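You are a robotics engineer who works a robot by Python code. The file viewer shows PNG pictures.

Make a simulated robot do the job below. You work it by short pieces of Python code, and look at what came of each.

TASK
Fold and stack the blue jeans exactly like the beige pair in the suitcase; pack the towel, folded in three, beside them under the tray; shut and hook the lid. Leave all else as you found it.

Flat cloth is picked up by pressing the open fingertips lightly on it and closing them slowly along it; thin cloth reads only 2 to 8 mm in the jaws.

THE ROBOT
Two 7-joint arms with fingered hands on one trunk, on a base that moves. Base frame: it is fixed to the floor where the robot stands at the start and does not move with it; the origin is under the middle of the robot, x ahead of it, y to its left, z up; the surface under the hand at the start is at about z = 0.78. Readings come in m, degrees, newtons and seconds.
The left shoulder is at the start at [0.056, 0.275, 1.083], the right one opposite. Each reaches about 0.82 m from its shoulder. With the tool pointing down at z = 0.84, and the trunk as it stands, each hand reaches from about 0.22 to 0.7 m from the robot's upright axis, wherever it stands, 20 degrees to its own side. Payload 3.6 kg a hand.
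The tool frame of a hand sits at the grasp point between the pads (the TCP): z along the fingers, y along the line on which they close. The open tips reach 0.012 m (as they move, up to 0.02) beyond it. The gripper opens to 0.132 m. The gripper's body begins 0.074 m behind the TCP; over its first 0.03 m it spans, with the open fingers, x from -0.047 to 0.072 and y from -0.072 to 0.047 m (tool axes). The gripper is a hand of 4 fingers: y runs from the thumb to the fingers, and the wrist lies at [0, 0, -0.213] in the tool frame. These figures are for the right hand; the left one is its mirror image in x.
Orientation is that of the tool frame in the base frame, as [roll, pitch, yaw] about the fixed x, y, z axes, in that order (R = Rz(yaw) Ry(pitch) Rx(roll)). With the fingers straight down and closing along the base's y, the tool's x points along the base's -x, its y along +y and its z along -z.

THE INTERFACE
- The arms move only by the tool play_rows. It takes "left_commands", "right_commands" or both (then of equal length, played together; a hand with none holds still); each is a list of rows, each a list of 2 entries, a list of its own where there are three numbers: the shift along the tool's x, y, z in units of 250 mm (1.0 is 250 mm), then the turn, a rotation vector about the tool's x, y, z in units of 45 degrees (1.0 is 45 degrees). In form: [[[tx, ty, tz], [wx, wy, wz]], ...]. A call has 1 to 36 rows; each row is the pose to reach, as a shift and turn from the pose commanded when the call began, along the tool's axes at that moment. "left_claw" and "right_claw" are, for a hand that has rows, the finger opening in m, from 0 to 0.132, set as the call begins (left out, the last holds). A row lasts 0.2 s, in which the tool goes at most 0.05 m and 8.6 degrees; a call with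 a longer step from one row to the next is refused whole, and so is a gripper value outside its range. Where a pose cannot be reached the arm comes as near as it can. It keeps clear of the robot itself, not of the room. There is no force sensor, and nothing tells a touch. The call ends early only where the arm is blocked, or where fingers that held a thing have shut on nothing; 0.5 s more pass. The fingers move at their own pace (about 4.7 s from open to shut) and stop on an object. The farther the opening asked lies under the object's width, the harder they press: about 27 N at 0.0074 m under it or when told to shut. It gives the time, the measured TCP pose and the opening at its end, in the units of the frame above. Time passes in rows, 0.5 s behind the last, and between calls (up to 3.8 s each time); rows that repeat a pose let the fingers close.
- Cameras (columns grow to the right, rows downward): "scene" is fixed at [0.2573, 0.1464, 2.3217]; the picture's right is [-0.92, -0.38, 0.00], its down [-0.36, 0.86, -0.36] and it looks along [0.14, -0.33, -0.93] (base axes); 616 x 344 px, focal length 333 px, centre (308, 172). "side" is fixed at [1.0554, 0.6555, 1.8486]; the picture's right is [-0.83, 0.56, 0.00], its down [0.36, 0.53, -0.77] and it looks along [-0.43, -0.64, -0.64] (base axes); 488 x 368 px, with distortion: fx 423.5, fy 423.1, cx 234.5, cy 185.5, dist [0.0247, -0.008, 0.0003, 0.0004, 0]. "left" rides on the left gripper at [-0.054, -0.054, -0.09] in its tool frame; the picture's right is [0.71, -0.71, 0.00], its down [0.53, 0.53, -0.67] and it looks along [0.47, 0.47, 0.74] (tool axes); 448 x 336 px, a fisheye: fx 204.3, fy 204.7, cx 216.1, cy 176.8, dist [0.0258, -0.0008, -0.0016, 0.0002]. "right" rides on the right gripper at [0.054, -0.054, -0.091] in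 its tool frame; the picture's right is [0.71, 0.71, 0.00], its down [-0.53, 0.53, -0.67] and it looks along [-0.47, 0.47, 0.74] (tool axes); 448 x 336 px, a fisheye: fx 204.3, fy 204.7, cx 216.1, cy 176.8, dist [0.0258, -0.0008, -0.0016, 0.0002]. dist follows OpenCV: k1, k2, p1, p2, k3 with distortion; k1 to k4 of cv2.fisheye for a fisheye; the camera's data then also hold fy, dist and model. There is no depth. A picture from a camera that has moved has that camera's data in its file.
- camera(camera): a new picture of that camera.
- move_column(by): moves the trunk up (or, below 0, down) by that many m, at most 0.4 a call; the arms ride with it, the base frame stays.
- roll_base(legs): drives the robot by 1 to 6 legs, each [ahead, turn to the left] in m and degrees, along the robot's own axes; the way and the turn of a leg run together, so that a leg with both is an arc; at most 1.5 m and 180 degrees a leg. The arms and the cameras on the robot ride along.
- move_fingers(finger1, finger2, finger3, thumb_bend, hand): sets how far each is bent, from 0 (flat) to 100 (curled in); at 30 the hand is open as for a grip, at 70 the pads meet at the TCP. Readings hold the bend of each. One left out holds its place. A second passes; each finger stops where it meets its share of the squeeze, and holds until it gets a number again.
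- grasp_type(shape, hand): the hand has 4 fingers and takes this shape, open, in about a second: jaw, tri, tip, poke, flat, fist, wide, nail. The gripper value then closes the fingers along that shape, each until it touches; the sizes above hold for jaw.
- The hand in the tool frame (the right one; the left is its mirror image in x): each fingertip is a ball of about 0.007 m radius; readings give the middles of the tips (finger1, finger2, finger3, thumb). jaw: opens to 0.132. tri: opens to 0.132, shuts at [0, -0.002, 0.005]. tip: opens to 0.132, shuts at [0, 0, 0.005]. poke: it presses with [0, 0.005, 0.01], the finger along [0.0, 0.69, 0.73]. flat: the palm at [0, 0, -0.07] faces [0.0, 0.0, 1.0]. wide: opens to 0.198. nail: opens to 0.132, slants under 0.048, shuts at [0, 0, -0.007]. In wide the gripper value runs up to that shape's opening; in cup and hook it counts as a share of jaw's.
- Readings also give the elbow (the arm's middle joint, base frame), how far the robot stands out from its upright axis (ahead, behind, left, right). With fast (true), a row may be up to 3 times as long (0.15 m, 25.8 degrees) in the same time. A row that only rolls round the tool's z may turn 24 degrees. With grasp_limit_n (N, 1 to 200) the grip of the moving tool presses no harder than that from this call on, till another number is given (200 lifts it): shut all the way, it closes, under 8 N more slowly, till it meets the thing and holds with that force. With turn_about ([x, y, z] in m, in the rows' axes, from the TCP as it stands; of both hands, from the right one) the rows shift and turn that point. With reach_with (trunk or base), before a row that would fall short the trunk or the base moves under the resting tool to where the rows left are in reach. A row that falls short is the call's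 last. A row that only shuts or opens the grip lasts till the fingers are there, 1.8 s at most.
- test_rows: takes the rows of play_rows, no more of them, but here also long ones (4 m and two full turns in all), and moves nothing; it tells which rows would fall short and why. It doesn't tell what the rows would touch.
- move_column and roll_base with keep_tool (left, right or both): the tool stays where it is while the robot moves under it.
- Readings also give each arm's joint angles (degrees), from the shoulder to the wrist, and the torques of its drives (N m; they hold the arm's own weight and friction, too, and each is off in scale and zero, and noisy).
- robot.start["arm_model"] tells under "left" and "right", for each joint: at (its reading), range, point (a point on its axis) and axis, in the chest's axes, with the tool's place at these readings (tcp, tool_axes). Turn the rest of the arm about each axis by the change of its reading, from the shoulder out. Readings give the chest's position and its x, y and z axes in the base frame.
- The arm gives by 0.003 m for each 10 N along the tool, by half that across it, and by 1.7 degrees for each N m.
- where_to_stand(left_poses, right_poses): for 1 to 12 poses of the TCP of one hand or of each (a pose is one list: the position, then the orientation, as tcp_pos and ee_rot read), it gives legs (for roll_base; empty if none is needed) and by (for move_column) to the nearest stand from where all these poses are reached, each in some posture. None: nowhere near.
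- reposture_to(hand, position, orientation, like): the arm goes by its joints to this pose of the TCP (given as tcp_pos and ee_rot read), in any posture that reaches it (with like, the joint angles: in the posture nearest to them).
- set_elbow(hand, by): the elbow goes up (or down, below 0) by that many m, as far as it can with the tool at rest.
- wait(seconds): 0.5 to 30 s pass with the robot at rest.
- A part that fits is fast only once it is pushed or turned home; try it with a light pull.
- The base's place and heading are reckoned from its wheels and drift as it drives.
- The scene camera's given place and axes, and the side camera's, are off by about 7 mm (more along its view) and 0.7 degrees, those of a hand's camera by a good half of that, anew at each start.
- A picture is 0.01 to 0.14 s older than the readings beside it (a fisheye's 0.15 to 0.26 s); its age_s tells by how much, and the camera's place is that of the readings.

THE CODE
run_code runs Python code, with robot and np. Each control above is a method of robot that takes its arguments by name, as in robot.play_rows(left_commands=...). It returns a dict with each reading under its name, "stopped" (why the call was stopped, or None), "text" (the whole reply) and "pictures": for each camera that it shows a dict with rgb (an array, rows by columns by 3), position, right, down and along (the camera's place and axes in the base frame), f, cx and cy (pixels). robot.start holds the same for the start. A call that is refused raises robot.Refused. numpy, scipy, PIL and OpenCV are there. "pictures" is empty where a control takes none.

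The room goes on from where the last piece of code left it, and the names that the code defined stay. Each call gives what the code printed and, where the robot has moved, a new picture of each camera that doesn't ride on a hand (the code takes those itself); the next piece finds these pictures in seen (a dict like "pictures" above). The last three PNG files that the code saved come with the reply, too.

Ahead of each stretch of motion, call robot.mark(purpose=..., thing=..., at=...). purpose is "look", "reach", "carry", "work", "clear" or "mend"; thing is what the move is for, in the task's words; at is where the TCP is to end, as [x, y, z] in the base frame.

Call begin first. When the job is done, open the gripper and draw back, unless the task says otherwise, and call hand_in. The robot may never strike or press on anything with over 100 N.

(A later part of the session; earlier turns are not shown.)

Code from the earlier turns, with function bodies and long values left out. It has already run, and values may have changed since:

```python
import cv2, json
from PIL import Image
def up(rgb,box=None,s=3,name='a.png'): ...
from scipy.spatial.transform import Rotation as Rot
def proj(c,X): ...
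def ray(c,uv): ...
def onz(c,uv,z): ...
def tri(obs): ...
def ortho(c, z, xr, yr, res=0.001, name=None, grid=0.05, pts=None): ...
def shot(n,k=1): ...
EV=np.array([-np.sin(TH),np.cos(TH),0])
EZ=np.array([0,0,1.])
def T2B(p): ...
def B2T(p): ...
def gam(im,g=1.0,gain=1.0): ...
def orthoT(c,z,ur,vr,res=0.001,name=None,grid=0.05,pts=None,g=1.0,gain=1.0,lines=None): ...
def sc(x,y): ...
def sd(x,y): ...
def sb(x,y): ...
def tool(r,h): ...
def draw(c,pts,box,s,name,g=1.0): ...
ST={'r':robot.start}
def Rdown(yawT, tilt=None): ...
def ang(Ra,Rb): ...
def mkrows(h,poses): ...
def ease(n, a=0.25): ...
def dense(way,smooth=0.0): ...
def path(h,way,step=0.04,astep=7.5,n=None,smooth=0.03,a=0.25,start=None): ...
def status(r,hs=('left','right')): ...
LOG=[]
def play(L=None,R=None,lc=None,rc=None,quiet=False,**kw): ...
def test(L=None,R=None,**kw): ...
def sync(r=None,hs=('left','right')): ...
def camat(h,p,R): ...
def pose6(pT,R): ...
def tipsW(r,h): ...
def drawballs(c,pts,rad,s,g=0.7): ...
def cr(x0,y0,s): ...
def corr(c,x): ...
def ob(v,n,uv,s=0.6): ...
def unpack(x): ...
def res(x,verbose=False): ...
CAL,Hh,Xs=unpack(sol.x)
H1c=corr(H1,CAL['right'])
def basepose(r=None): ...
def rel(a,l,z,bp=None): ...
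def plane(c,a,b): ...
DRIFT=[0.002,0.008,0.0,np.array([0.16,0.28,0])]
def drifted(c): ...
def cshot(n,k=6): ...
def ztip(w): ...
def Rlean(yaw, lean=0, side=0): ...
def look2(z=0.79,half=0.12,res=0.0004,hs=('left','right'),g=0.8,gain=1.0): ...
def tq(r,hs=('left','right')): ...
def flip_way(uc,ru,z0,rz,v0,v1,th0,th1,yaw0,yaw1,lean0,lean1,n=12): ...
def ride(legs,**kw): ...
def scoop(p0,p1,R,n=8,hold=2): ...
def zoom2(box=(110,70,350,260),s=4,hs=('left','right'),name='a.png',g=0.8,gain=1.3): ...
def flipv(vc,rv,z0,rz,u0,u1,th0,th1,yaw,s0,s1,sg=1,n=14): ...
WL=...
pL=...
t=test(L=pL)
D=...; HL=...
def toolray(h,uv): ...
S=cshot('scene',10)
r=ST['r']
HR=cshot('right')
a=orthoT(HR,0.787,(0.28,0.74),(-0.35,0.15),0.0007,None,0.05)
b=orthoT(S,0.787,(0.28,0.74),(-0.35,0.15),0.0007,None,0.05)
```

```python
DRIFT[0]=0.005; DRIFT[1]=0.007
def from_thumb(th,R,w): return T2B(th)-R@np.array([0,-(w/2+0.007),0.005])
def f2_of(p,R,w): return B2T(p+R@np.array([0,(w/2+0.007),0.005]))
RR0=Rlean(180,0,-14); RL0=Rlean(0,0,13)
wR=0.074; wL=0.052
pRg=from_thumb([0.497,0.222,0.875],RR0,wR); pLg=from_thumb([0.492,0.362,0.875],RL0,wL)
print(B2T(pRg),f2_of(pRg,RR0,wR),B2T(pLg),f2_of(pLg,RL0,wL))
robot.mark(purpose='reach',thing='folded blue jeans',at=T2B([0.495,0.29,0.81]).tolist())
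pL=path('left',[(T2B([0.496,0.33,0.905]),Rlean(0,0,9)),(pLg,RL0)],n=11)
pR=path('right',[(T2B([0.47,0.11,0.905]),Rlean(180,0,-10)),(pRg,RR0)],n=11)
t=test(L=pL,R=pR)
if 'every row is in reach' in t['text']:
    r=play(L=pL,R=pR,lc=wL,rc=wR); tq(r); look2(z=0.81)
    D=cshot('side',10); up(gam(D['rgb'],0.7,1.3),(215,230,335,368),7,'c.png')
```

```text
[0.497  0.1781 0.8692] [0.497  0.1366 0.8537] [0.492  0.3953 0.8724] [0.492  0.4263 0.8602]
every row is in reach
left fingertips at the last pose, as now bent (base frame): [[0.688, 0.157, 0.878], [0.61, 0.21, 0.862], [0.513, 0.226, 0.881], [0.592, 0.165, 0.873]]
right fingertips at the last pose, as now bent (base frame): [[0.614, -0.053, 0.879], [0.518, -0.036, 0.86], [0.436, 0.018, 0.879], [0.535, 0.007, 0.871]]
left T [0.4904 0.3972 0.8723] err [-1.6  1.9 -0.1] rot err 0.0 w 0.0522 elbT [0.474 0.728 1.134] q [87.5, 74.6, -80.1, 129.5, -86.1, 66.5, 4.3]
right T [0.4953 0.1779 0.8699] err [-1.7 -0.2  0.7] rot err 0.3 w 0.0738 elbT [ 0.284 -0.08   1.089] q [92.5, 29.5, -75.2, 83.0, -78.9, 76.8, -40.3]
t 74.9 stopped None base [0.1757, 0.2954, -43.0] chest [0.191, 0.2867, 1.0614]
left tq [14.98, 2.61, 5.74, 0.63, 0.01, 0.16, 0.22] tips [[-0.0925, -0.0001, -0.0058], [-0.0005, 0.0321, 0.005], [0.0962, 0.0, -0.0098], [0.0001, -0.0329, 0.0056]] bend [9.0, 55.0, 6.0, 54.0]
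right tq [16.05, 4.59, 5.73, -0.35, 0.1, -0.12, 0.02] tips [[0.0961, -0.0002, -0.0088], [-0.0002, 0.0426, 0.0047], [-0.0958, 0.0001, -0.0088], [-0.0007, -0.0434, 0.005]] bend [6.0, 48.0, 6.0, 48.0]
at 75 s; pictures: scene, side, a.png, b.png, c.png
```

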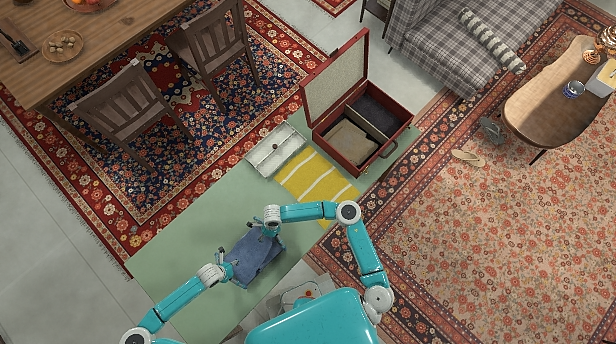

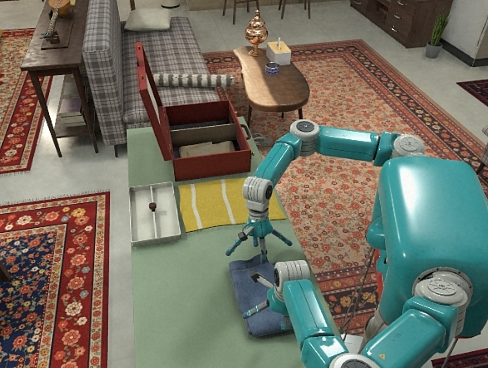

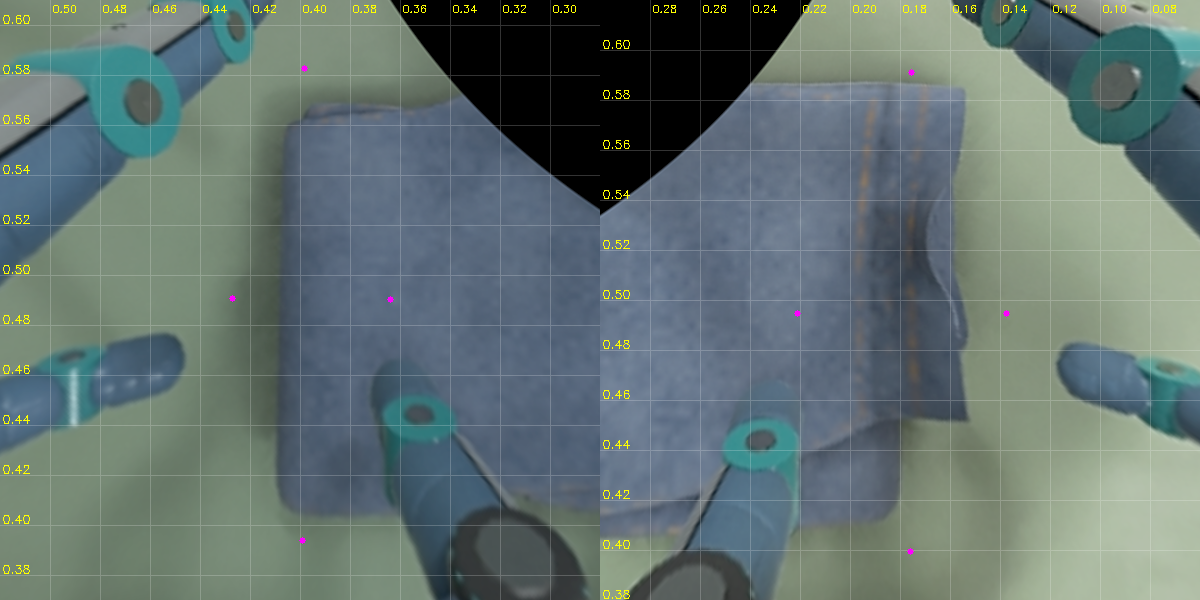

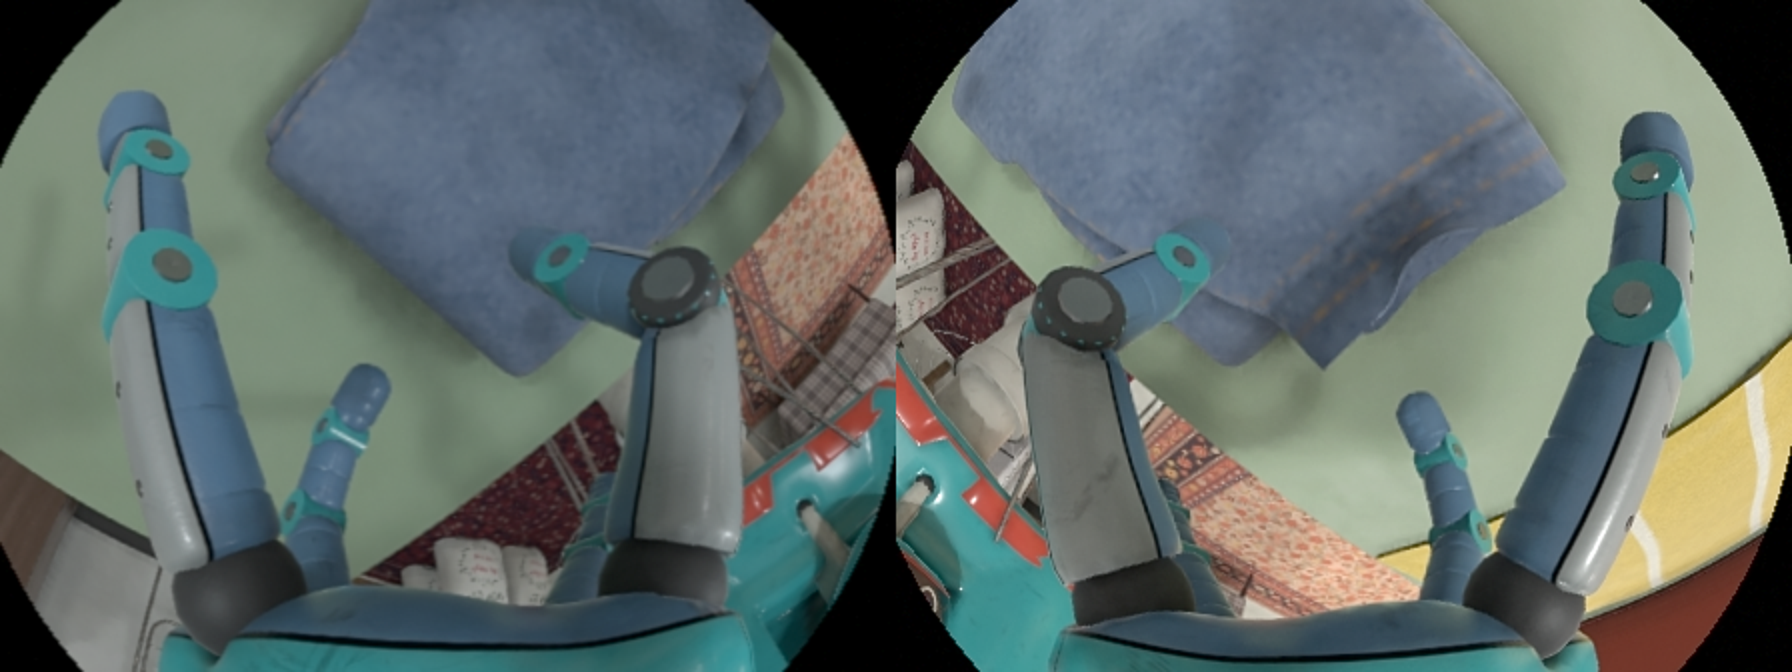

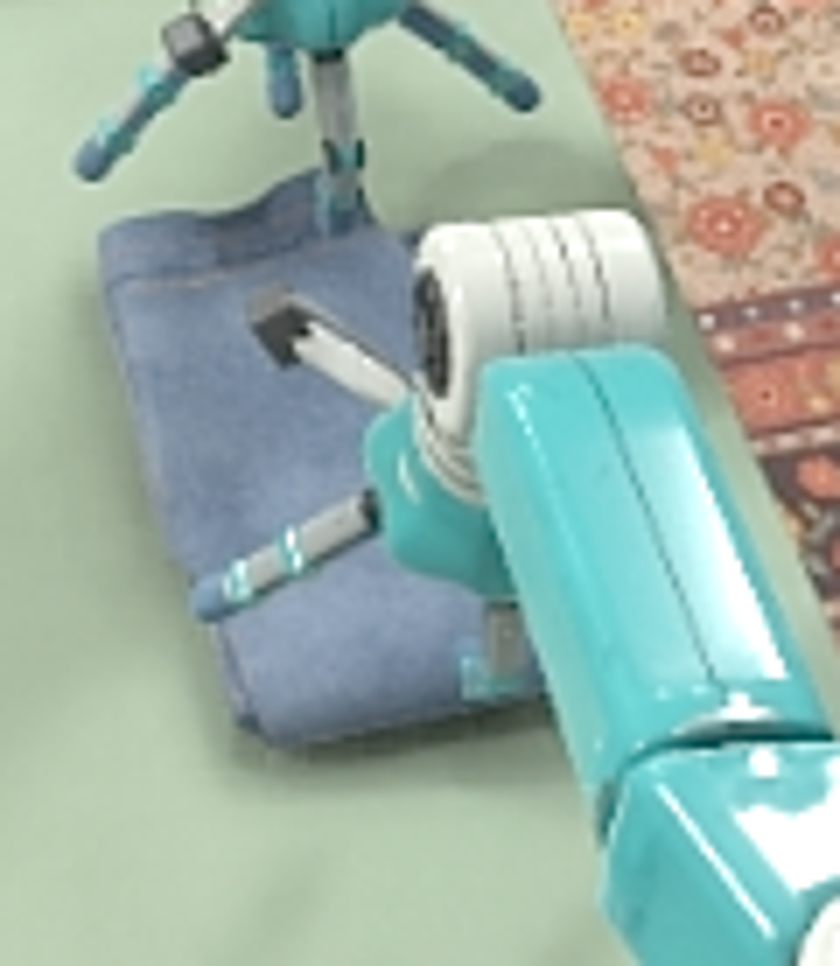

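```python
thR=np.array([0.499,0.223,0.8115]); thL=np.array([0.497,0.360,0.8035])
pL=path('left',[(from_thumb(thL,RL0,wL),RL0)],n=8,a=0.4); pR=path('right',[(from_thumb(thR,RR0,wR),RR0)],n=8,a=0.4)
print(f2_of(pL[-1][0],RL0,wL),f2_of(pR[-1][0],RR0,wR))
r=play(L=pL,R=pR); tq(r); look2(z=0.80)
```

```text
[0.497  0.4243 0.7887] [0.499  0.1376 0.7902]
left T [0.4957 0.3943 0.8001] err [-1.3  1.  -0.8] rot err 0.1 w 0.0524 elbT [0.485 0.718 1.097] q [79.9, 69.9, -85.4, 126.4, -97.5, 60.3, 5.7]
right T [0.4968 0.1785 0.8072] err [-2.2 -0.6  1.5] rot err 0.4 w 0.0741 elbT [ 0.285 -0.075  1.055] q [87.1, 26.7, -78.8, 80.9, -83.5, 71.7, -41.7]
t 77.0 stopped None base [0.1757, 0.2954, -43.0] chest [0.1905, 0.2865, 1.0627]
left tq [14.68, 3.97, 5.5, 1.85, -0.01, 0.17, 0.18] tips [[-0.0925, -0.0001, -0.0058], [-0.0005, 0.0321, 0.005], [0.0962, 0.0, -0.0098], [0.0001, -0.0329, 0.0056]] bend [9.0, 55.0, 6.0, 54.0]
right tq [15.76, 2.95, 5.1, -0.27, -0.01, -0.15, 0.07] tips [[0.0961, -0.0002, -0.0088], [-0.0002, 0.0426, 0.0047], [-0.0958, 0.0001, -0.0088], [-0.0007, -0.0434, 0.005]] bend [6.0, 48.0, 6.0, 47.0]
at 77 s; pictures: scene, side, a.png, b.png
```

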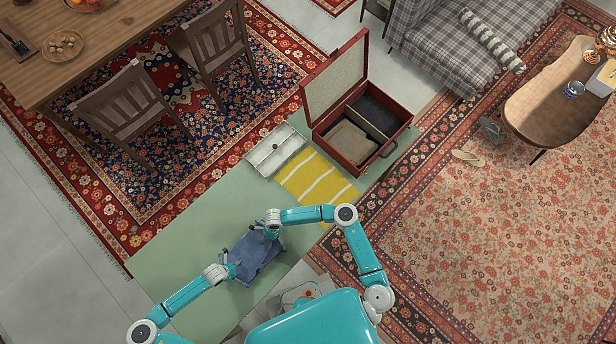

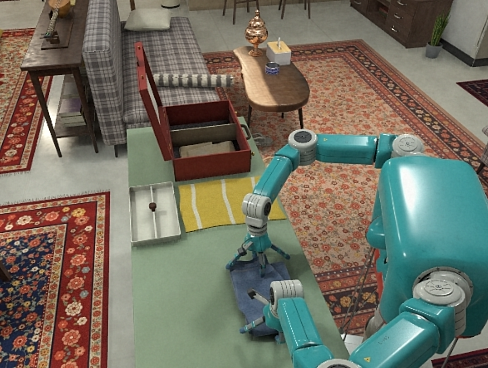

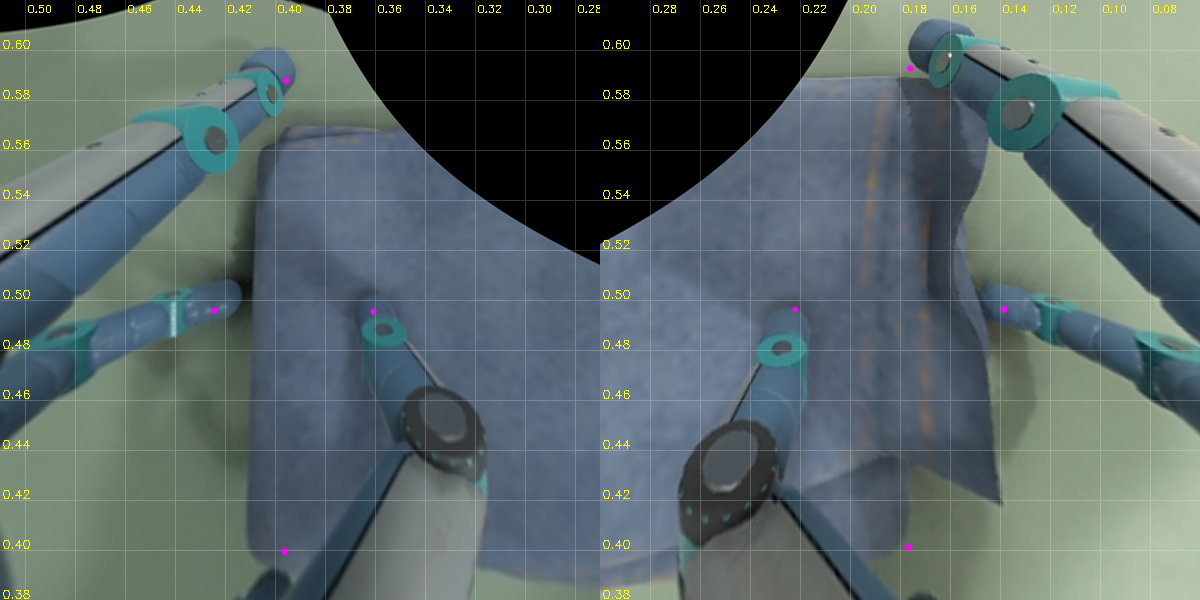

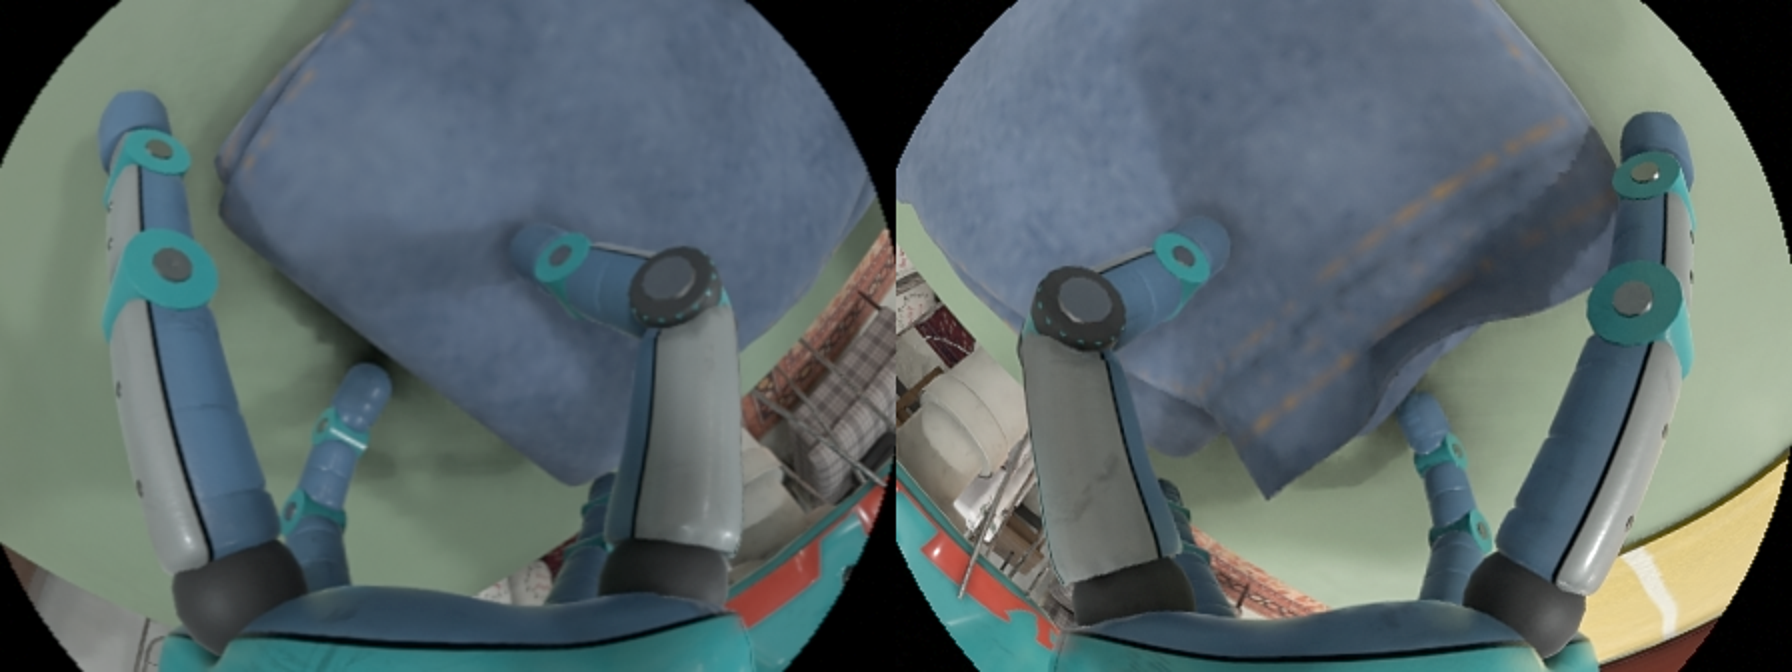

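```python
def close_rows(th,zf,w0,w1,yaw,sg,lean0,leanmax,n,lean_u=0):
    out=[]
    for k in range(1,n+1):
        w=max(w1,w0-0.0056*k); s=np.degrees(np.arcsin(min(1,(th[2]-zf)/(w+0.014)))); s=min(leanmax,max(lean0,s))
        R=Rlean(yaw,lean_u,sg*s); out.append((from_thumb(th,R,w),R))
    return out
cR=close_rows(thR-[0,0,0.001],0.7895,wR,0.022,180,-1,14,27,13)
cL=close_rows(thL-[0,0,0.002],0.786,wL,0.014,0,1,13,24,13)
for c,w in((cR,0.022),(cL,0.014)): print(B2T(c[-1][0]),f2_of(c[-1][0],c[-1][1],w))
RRc=Rlean(180,0,-14); RLc=Rlean(0,0,14)
uL=path('left',[(T2B([0.497,0.371,0.84]),Rlean(0,0,20)),(T2B([0.497,0.366,0.885]),RLc)],n=8,start=cL[-1]); uR=path('right',[(T2B([0.499,0.209,0.845]),Rlean(180,0,-21)),(T2B([0.499,0.213,0.888]),RRc)],n=8,start=cR[-1])
t=test(L=cL+uL,R=cR+uR)
```

```text
[0.499  0.2047 0.8068] [0.499  0.1909 0.7942]
[0.497  0.3748 0.8004] [0.497  0.3856 0.7901]
every row is in reach
left fingertips at the last pose, as now bent (base frame): [[0.682, 0.128, 0.891], [0.606, 0.188, 0.872], [0.507, 0.197, 0.894], [0.583, 0.129, 0.888]]
right fingertips at the last pose, as now bent (base frame): [[0.629, -0.022, 0.898], [0.526, -0.022, 0.874], [0.451, 0.049, 0.898], [0.557, 0.057, 0.895]]
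at 77 s; pictures: scene, side
```

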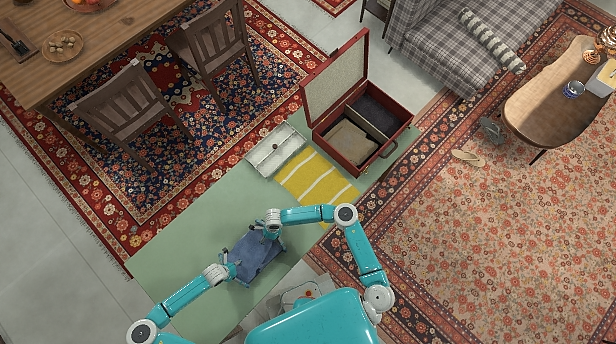

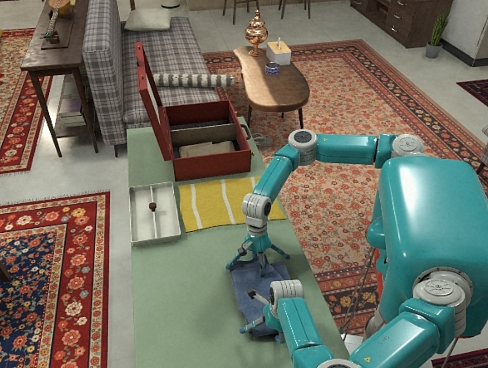

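```python
r=play(L=cL,R=cR,lc=0.0,rc=0.0); tq(r)
if r['right_width']>0.009 and r['left_width']>0.006:
    robot.mark(purpose='carry',thing='folded blue jeans onto the beige pair',at=T2B([0.555,-0.43,0.85]).tolist())
    r=play(L=uL,R=uR); tq(r)
shot('left',2); shot('right',2); HL=cshot('left'); HR=cshot('right'); up(gam(np.hstack([HL['rgb'],HR['rgb']]),0.8,1.2),None,2,'a.png')
D=cshot('side',10); up(gam(D['rgb'],0.7,1.3),(205,200,335,368),7,'b.png')
S=cshot('scene',10); up(gam(S['rgb'],0.7,1.3),(200,200,310,310),9,'c.png')
```

```text
left T [0.4956 0.3749 0.8013] err [-1.4  0.1  0.9] rot err 0.4 w 0.0088 elbT [0.475 0.736 1.085] q [74.8, 72.7, -82.9, 127.6, -100.9, 49.2, 4.3]
right T [0.4965 0.2074 0.8096] err [-2.5  2.7  2.8] rot err 0.5 w 0.0168 elbT [ 0.276 -0.085  1.026] q [81.2, 27.3, -73.4, 80.7, -78.7, 65.9, -47.4]
t 80.1 stopped None base [0.1757, 0.2954, -43.0] chest [0.1903, 0.2867, 1.0627]
left tq [11.67, 5.6, 3.77, 2.13, -0.01, 0.95, 0.08] tips [[-0.0838, -0.0002, 0.001], [-0.0003, 0.011, 0.0047], [0.0823, 0.0002, 0.0013], [-0.0002, -0.0073, 0.0052]] bend [19.0, 69.0, 21.0, 69.0]
right tq [13.76, 6.29, 3.92, -1.04, -0.7, 0.54, 0.0] tips [[0.0886, -0.0003, -0.0028], [0.0003, 0.0078, 0.0011], [-0.0892, 0.0002, -0.0024], [-0.0001, -0.0144, 0.0044]] bend [14.0, 72.0, 14.0, 65.0]
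left T [0.4953 0.3669 0.8845] err [-1.7  0.9 -0.5] rot err 0.4 w 0.0087 elbT [0.486 0.704 1.139] q [89.8, 69.9, -80.0, 125.9, -85.3, 66.4, 5.8]
right T [0.4967 0.2133 0.8886] err [-2.3  0.3  0.6] rot err 0.3 w 0.0161 elbT [ 0.294 -0.054  1.102] q [95.6, 25.2, -75.1, 80.6, -77.6, 77.1, -37.7]
t 82.2 stopped None base [0.1757, 0.2954, -43.0] chest [0.1907, 0.2868, 1.0638]
left tq [16.61, 3.96, 6.2, 0.76, -0.02, 0.39, 0.1] tips [[-0.082, 0.0002, 0.002], [-0.0003, 0.011, 0.0047], [0.0762, 0.0002, 0.0028], [-0.0002, -0.0073, 0.0052]] bend [20.0, 68.0, 27.0, 69.0]
right tq [15.9, 4.79, 5.95, -0.91, -0.1, -0.01, -0.01] tips [[0.0761, 0.0002, 0.0043], [0.0003, 0.0078, 0.0011], [-0.0758, -0.0002, 0.0036], [-0.0009, -0.0119, 0.0055]] bend [27.0, 71.0, 27.0, 66.0]
at 82 s; pictures: scene, side, a.png, b.png, c.png
```

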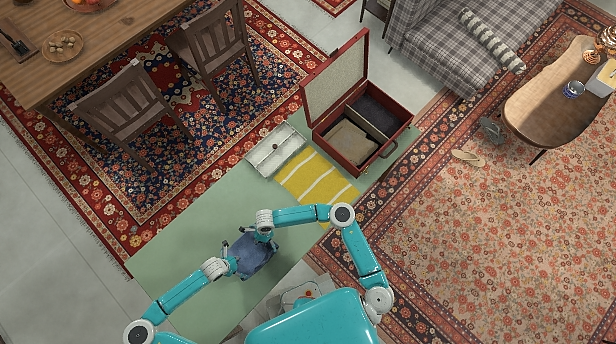

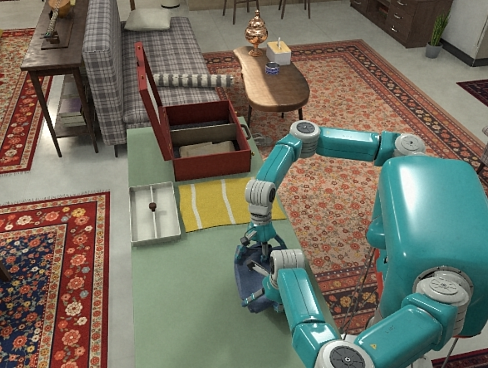

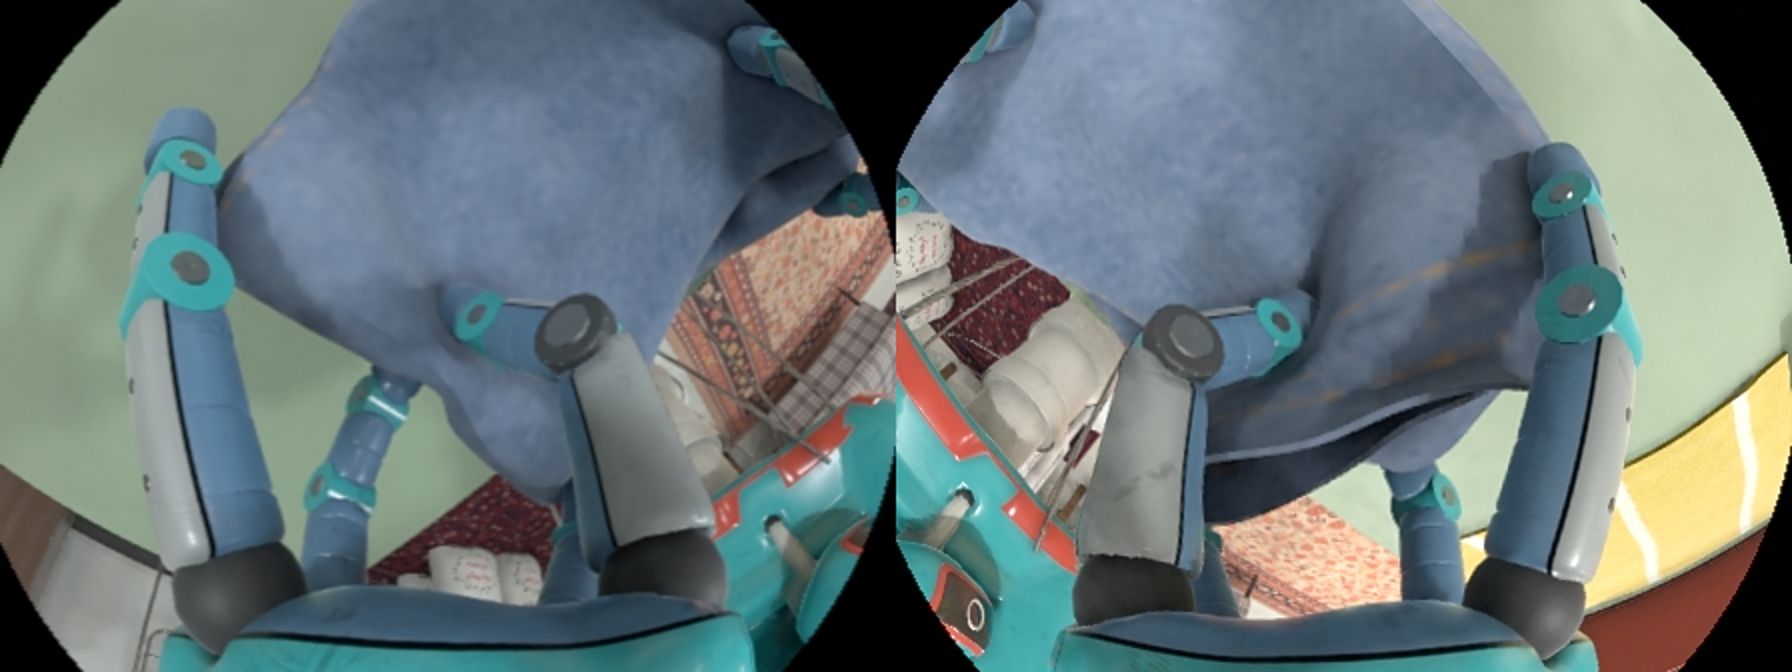

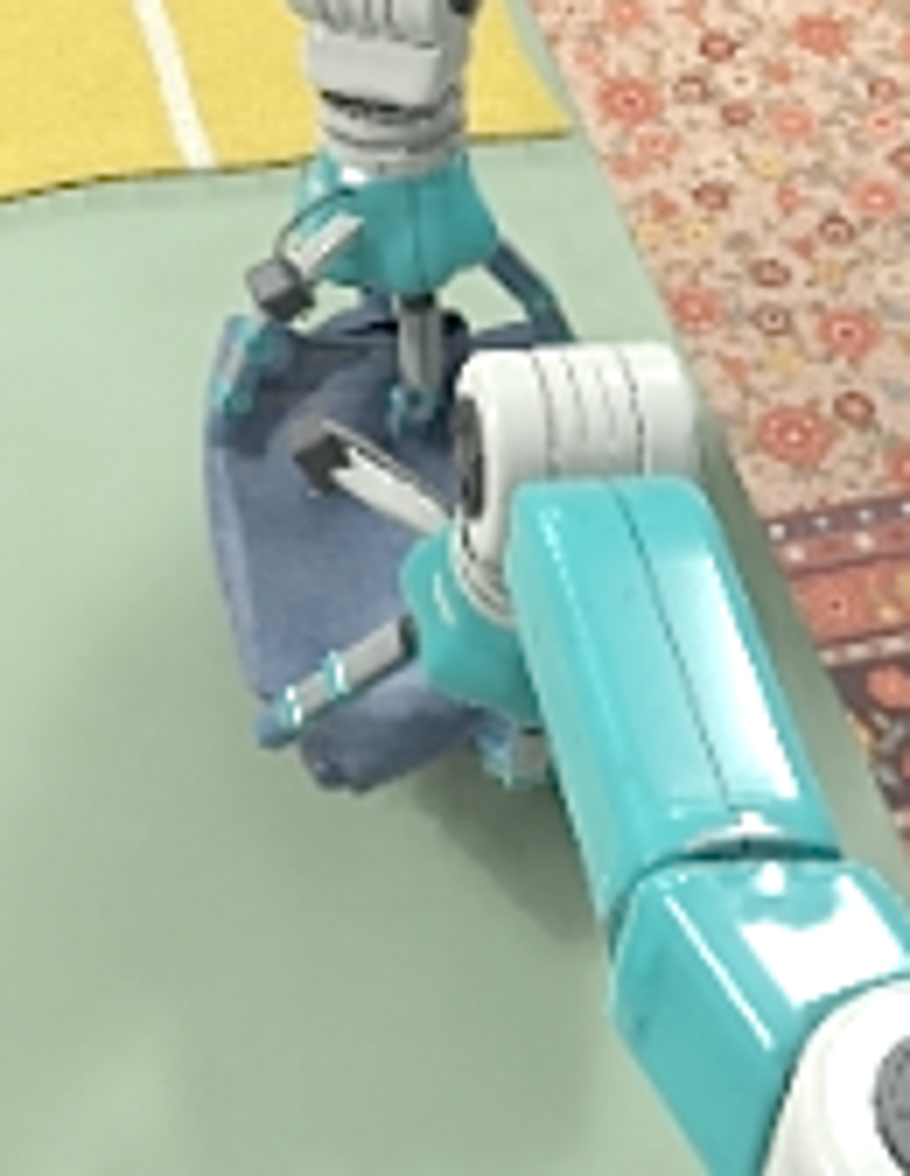

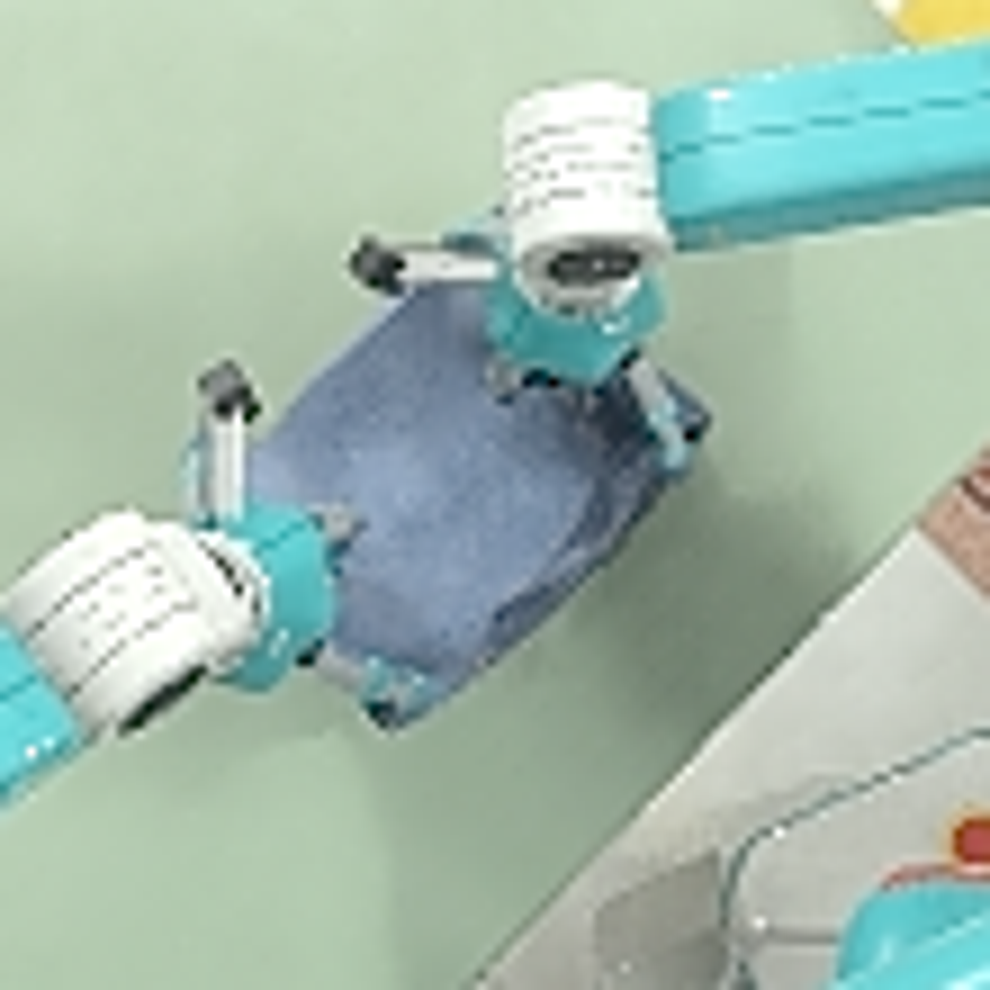

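```python
def pair(c,phi,d,lL,lR,dzL=0,dzR=0):
    # c: centre (table coords); phi: turn from 'left hand at +v'; d: TCP distance; leans outward
    Rz=Rot.from_euler('z',phi,degrees=True).as_matrix(); e=Rz@EV; cB=T2B(c)
    return (cB+e*d/2+EZ*dzL,Rz@Rlean(0,0,lL)),(cB-e*d/2+EZ*dzR,Rz@Rlean(180,0,-lR))
def pairpath(keys,n,a=0.25,smooth=2):
    K=np.array([np.r_[k[0],k[1:]] for k in keys],float)
    seg=np.maximum(np.linalg.norm(np.diff(K[:,:3],axis=0),axis=1)/0.04,np.abs(np.diff(K[:,3]))/7.0)+0.2
    s=np.r_[0,np.cumsum(seg)]; ss=np.linspace(0,s[-1],200); Kd=np.stack([np.interp(ss,s,K[:,j]) for j in range(K.shape[1])],1)
    Q=Kd.copy(); k=int(200*smooth/ max(s[-1],4)/2)
    for i in range(200):
        w=min(k,i,199-i); Q[i]=Kd[i-w:i+w+1].mean(0)
    L=[];R=[]
    for f in ease(n,a):
        q=[np.interp(f*s[-1],ss,Q[:,j]) for j in range(K.shape[1])]; l,r_=pair(q[:3],*q[3:]); L.append(l); R.append(r_)
    return L,R
print(basepose())
c1=B2T(rel(0.456,-0.045,0.995)); phi1=basepose()[2]+100
print(c1,phi1)
keys=[([0.498,0.2895,0.8865],0,0.153,14,14,-0.0015,0.0015),([0.495,0.26,0.94],15,0.153,13,13,0,0),(c1,phi1,0.153,11,11,0,0)]
pL,pR=pairpath(keys,16)
t=test(L=pL,R=pR)
```

```text
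(np.float64(0.05520990432008429), np.float64(0.33923961511734907), -21.5)
[0.463  0.1302 0.995 ] 78.5
every row is in reach
left fingertips at the last pose, as now bent (base frame): [[0.458, 0.063, 0.992], [0.405, 0.0, 0.988], [0.372, -0.07, 0.991], [0.42, -0.01, 0.99]]
right fingertips at the last pose, as now bent (base frame): [[0.581, -0.026, 0.992], [0.547, -0.094, 0.993], [0.498, -0.153, 0.992], [0.53, -0.083, 0.993]]
at 82 s; pictures: scene, side
```

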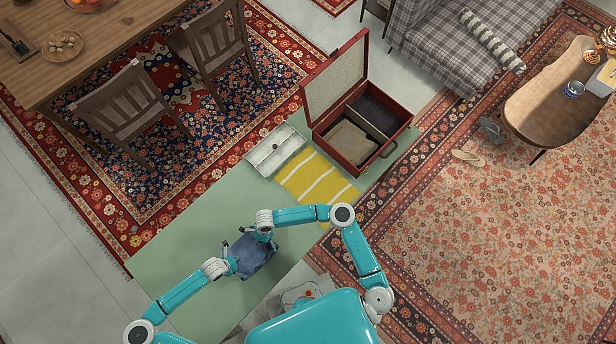

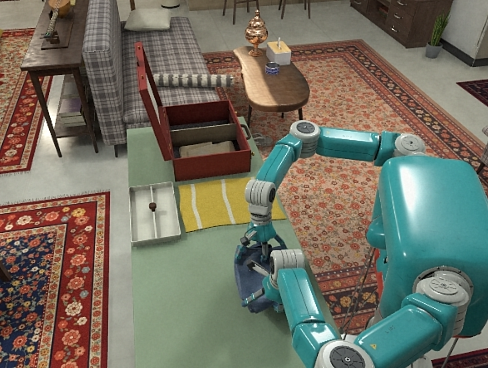

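```python
r=play(L=pL,R=pR); tq(r)
def predict(legs,bp=None,d=0.0):
    u,v,h=bp or basepose(); h=np.radians(h); u+=d*np.cos(h); v+=d*np.sin(h)
    for a,t in legs:
        t=np.radians(t); ch=a*np.sinc(t/2/np.pi); u+=ch*np.cos(h+t/2); v+=ch*np.sin(h+t/2); h+=t
    return np.round([u-d*np.cos(h),v-d*np.sin(h),np.degrees(h)],3)
if r['right_width']>0.012 and r['left_width']>0.006:
    legs=[[-0.17,-45]]
    print('predict',predict(legs),predict(legs,d=0.163))
    r=ride(legs); print(r['stands out'])
shot('left',2); shot('right',2); HL=cshot('left'); HR=cshot('right'); up(gam(np.hstack([HL['rgb'],HR['rgb']]),0.8,1.2),None,2,'a.png')
D=cshot('side',10); up(gam(D['rgb'],0.7,1.3),(230,130,420,320),6,'b.png')
```

```text
left T [0.3861 0.1463 0.994 ] err [-1.9  0.8 -1. ] rot err 0.5 w 0.0083 elbT [0.436 0.423 1.23 ] q [121.9, 21.1, -80.4, 91.9, -73.8, 85.4, 105.1]
right T [0.536  0.1144 0.9961] err [-2.  -0.6  1.1] rot err 0.5 w 0.0159 elbT [0.304 0.003 1.153] q [107.1, 18.0, -71.0, 42.8, -75.3, 108.8, -139.7]
t 87.0 stopped None base [0.1757, 0.2954, -42.9] chest [0.1912, 0.2865, 1.0617]
left tq [17.17, 5.63, 6.69, -1.58, -0.02, 0.31, 0.26] tips [[-0.082, 0.0002, 0.002], [0.0, 0.0099, 0.0037], [0.0762, 0.0002, 0.0028], [-0.0002, -0.0073, 0.0052]] bend [20.0, 69.0, 27.0, 69.0]
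right tq [17.01, 6.01, 4.02, -0.7, 0.05, -0.11, -0.03] tips [[0.0761, 0.0002, 0.0043], [0.0003, 0.0078, 0.0011], [-0.0758, -0.0002, 0.0036], [-0.0009, -0.0119, 0.0055]] bend [27.0, 71.0, 27.0, 66.0]
predict [ -0.064   0.454 -66.4  ] [  0.022   0.544 -66.4  ]
left T [0.0496 0.0844 0.9954] err [ 2.4 -0.3  0.4] rot err 0.5 w 0.0083 elbT [0.267 0.243 1.226] q [121.9, 18.7, -80.7, 88.3, -73.5, 86.1, 103.4]
right T [ 0.1326 -0.0429  0.9976] err [-1.5 -1.6  2.6] rot err 0.6 w 0.0158 elbT [-0.121  0.029  1.151] q [105.9, 20.4, -70.7, 45.4, -75.2, 108.4, -139.8]
t 90.0 stopped None base [0.1126, 0.4447, -86.8] chest [0.1323, 0.4285, 1.0632]
baseT [ -0.0582   0.455  -65.3   ]
[0.63, 0.26, 0.36, 0.33]
at 90 s; pictures: scene, side, a.png, b.png
```

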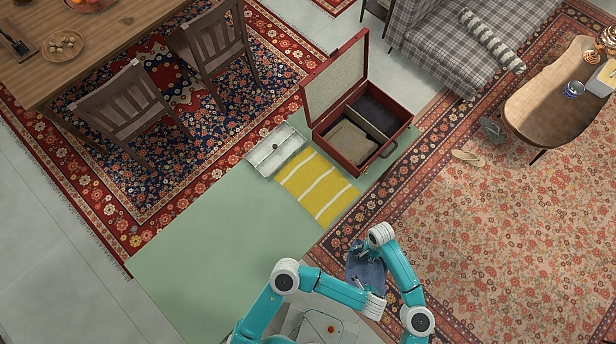

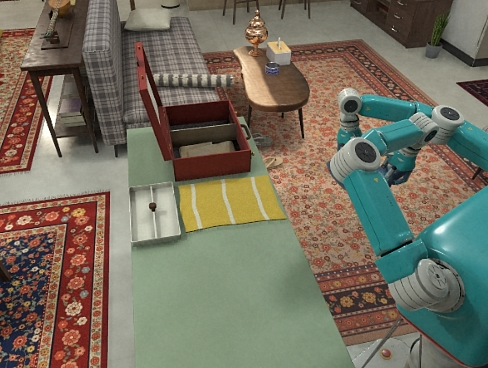

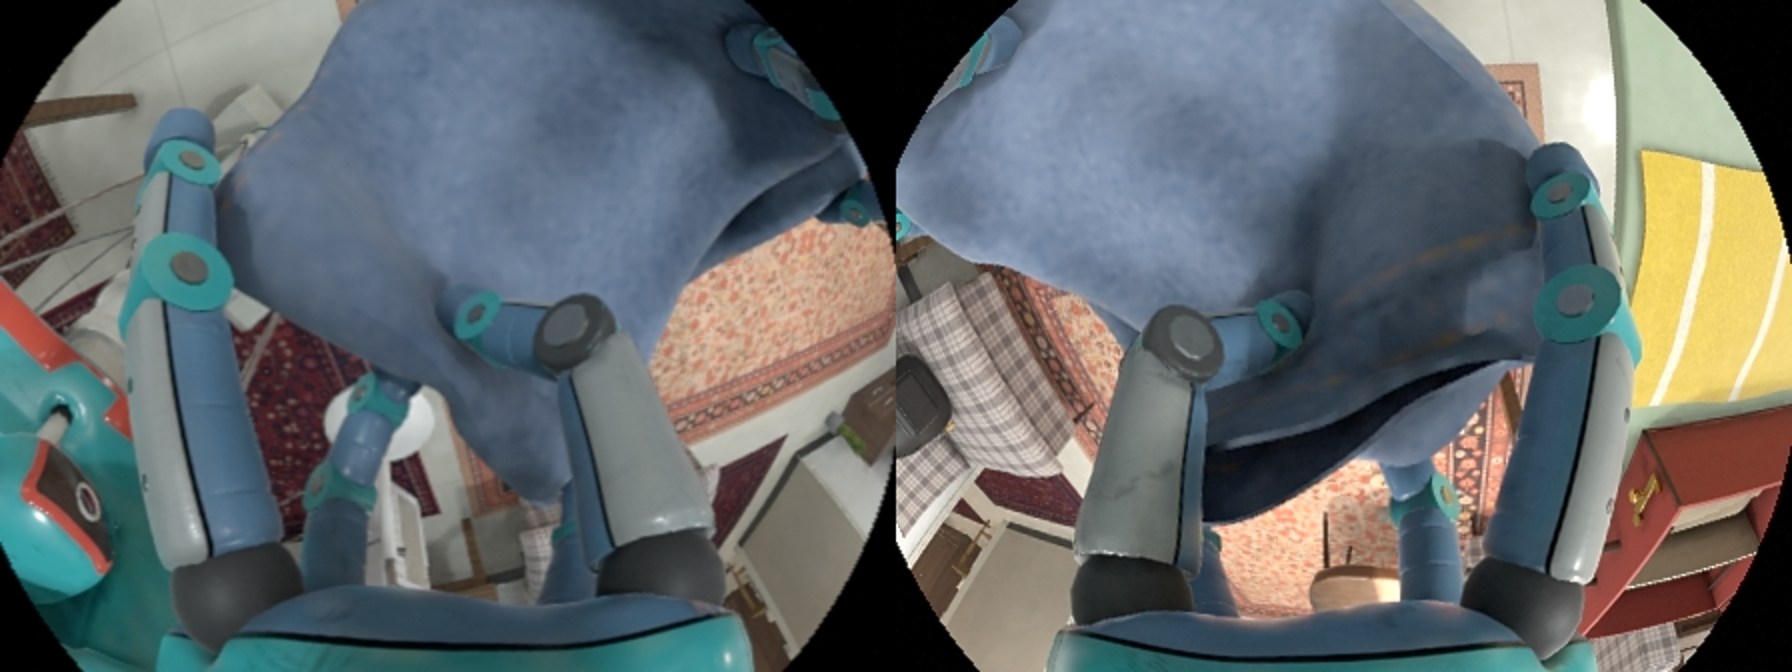

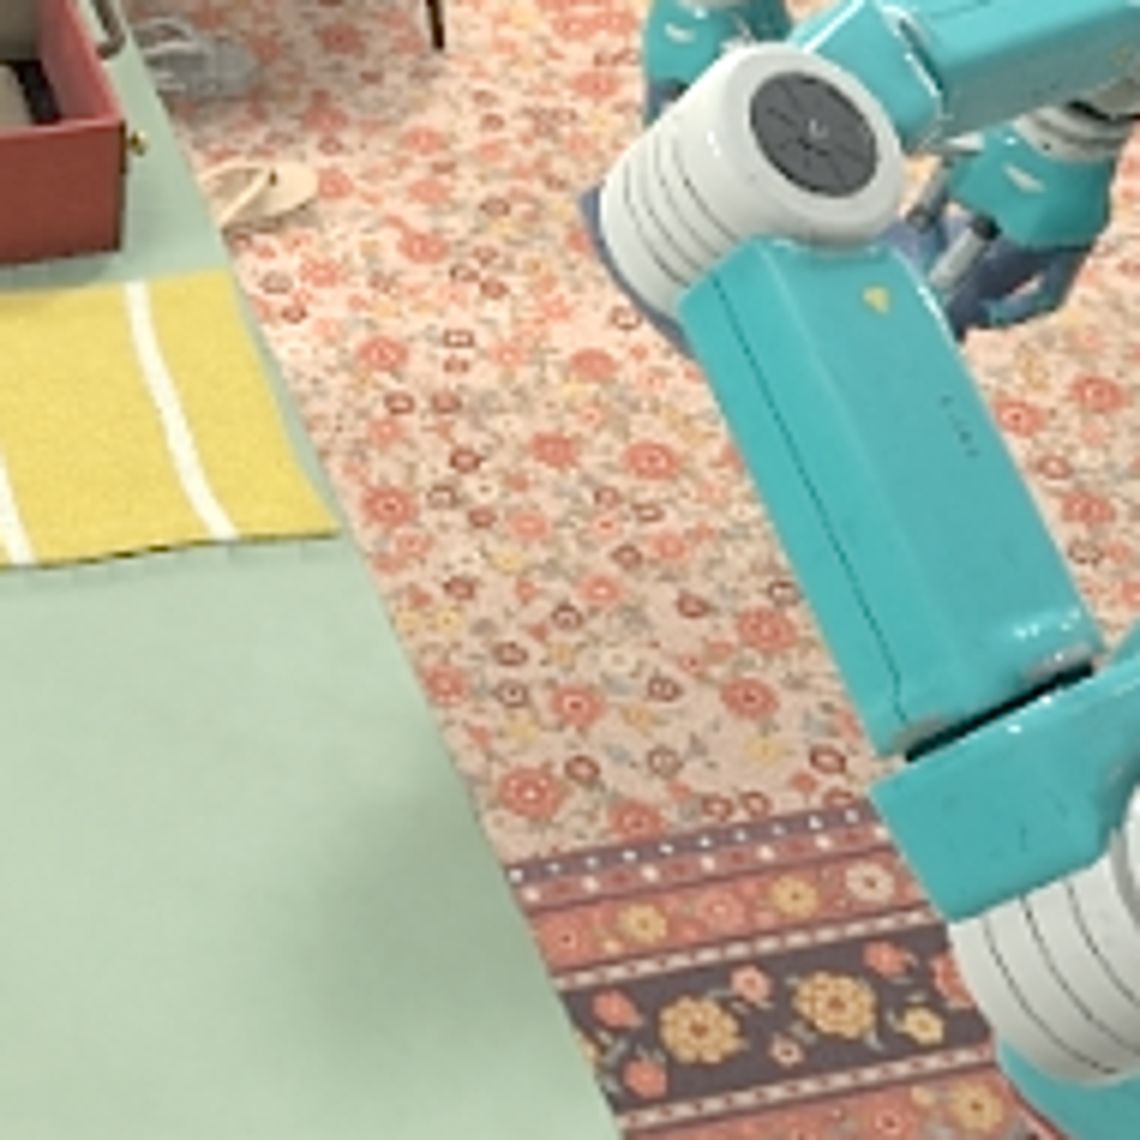

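```python
def onv(c,uv,v):
    d=B2T(ray(c,uv)); o=B2T(c['position']); return o+d*(v-o[1])/d[1]
def onu(c,uv,u):
    d=B2T(ray(c,uv)); o=B2T(c['position']); return o+d*(u-o[0])/d[0]
for xy in[(212,520),(222,600),(245,680)]: print(onu(D,cr(205,200,7)(*xy),0.582))
for xy in[(370,318),(310,380),(255,450)]: print(B2T(onz(S,cr(200,200,9)(*xy),0.85)))
legs=[[0.15,-28],[0.47,0],[0.18,83.3]]
print(predict(legs),predict(legs,d=0.163))
```

```text
[0.582  0.2433 0.8618]
[0.582  0.2628 0.8338]
[0.582  0.3057 0.8378]
[0.5847 0.2706 0.85  ]
[0.5831 0.3112 0.85  ]
[0.577  0.3521 0.85  ]
[  0.044  -0.289 -10.   ] [ -0.048  -0.409 -10.   ]
at 90 s; pictures: none, as the robot has not moved
```

```python
legs=[[0.15,-28],[0.48,0],[0.18,83.3],[0.06,0]]
print(predict(legs))
r=ride(legs); tq(r)
shot('left',2); shot('right',2); HL=cshot('left'); HR=cshot('right'); up(gam(np.hstack([HL['rgb'],HR['rgb']]),0.8,1.2),None,2,'a.png')
S=cshot('scene',10); D=cshot('side',10)
def drawim(c,pts,box,s,g=0.8):
    im=np.array(Image.fromarray(gam(c['rgb'],g)).crop(box).resize((int((box[2]-box[0])*s),int((box[3]-box[1])*s)),Image.BICUBIC))
    for p in pts:
        u,v=proj(c,p); cv2.circle(im,(int((u+0.5-box[0])*s),int((v+0.5-box[1])*s)),3,(255,0,255),-1)
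    return im
def campos(r,h): p,R=tool(r,h); return p+R@np.array([0.054 if h=='right' else -0.054,-0.054,-0.09])
pts=tipsW(r,'right')+tipsW(r,'left')+[campos(r,'left'),campos(r,'right')]
Image.fromarray(drawim(S,pts,(285,70,415,200),8)).save('b.png'); Image.fromarray(drawim(D,pts,(150,50,280,190),8)).save('c.png')
```

```text
[  0.103  -0.31  -10.   ]
left T [ 0.4649 -0.4929  0.9956] err [-2.4 -5.   0.6] rot err 0.3 w 0.0083 elbT [ 0.467 -0.207  1.227] q [121.1, 21.8, -80.6, 92.3, -73.9, 85.1, 104.5]
right T [ 0.6169 -0.4988  0.9974] err [-3.4 -9.3  2.4] rot err 0.7 w 0.0159 elbT [ 0.412 -0.644  1.151] q [106.9, 17.0, -71.3, 41.3, -75.7, 108.5, -140.3]
t 99.2 stopped None base [-0.0355, -0.3736, -32.0] chest [-0.0254, -0.3847, 1.0662]
baseT [  0.1039  -0.3606 -10.5   ]
left tq [18.4, 6.22, 6.06, -1.59, 0.0, 0.48, 0.2] tips [[-0.082, 0.0002, 0.002], [0.0, 0.0099, 0.0037], [0.0762, 0.0002, 0.0028], [0.0006, -0.0084, 0.0052]] bend [20.0, 70.0, 27.0, 69.0]
right tq [17.16, 4.42, 4.02, -0.14, 0.14, -0.21, 0.0] tips [[0.0761, 0.0002, 0.0043], [0.0003, 0.0078, 0.0011], [-0.0747, -0.0007, 0.0037], [-0.0006, -0.0105, 0.0043]] bend [27.0, 71.0, 27.0, 66.0]
at 100 s; pictures: scene, side, a.png, b.png, c.png
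```

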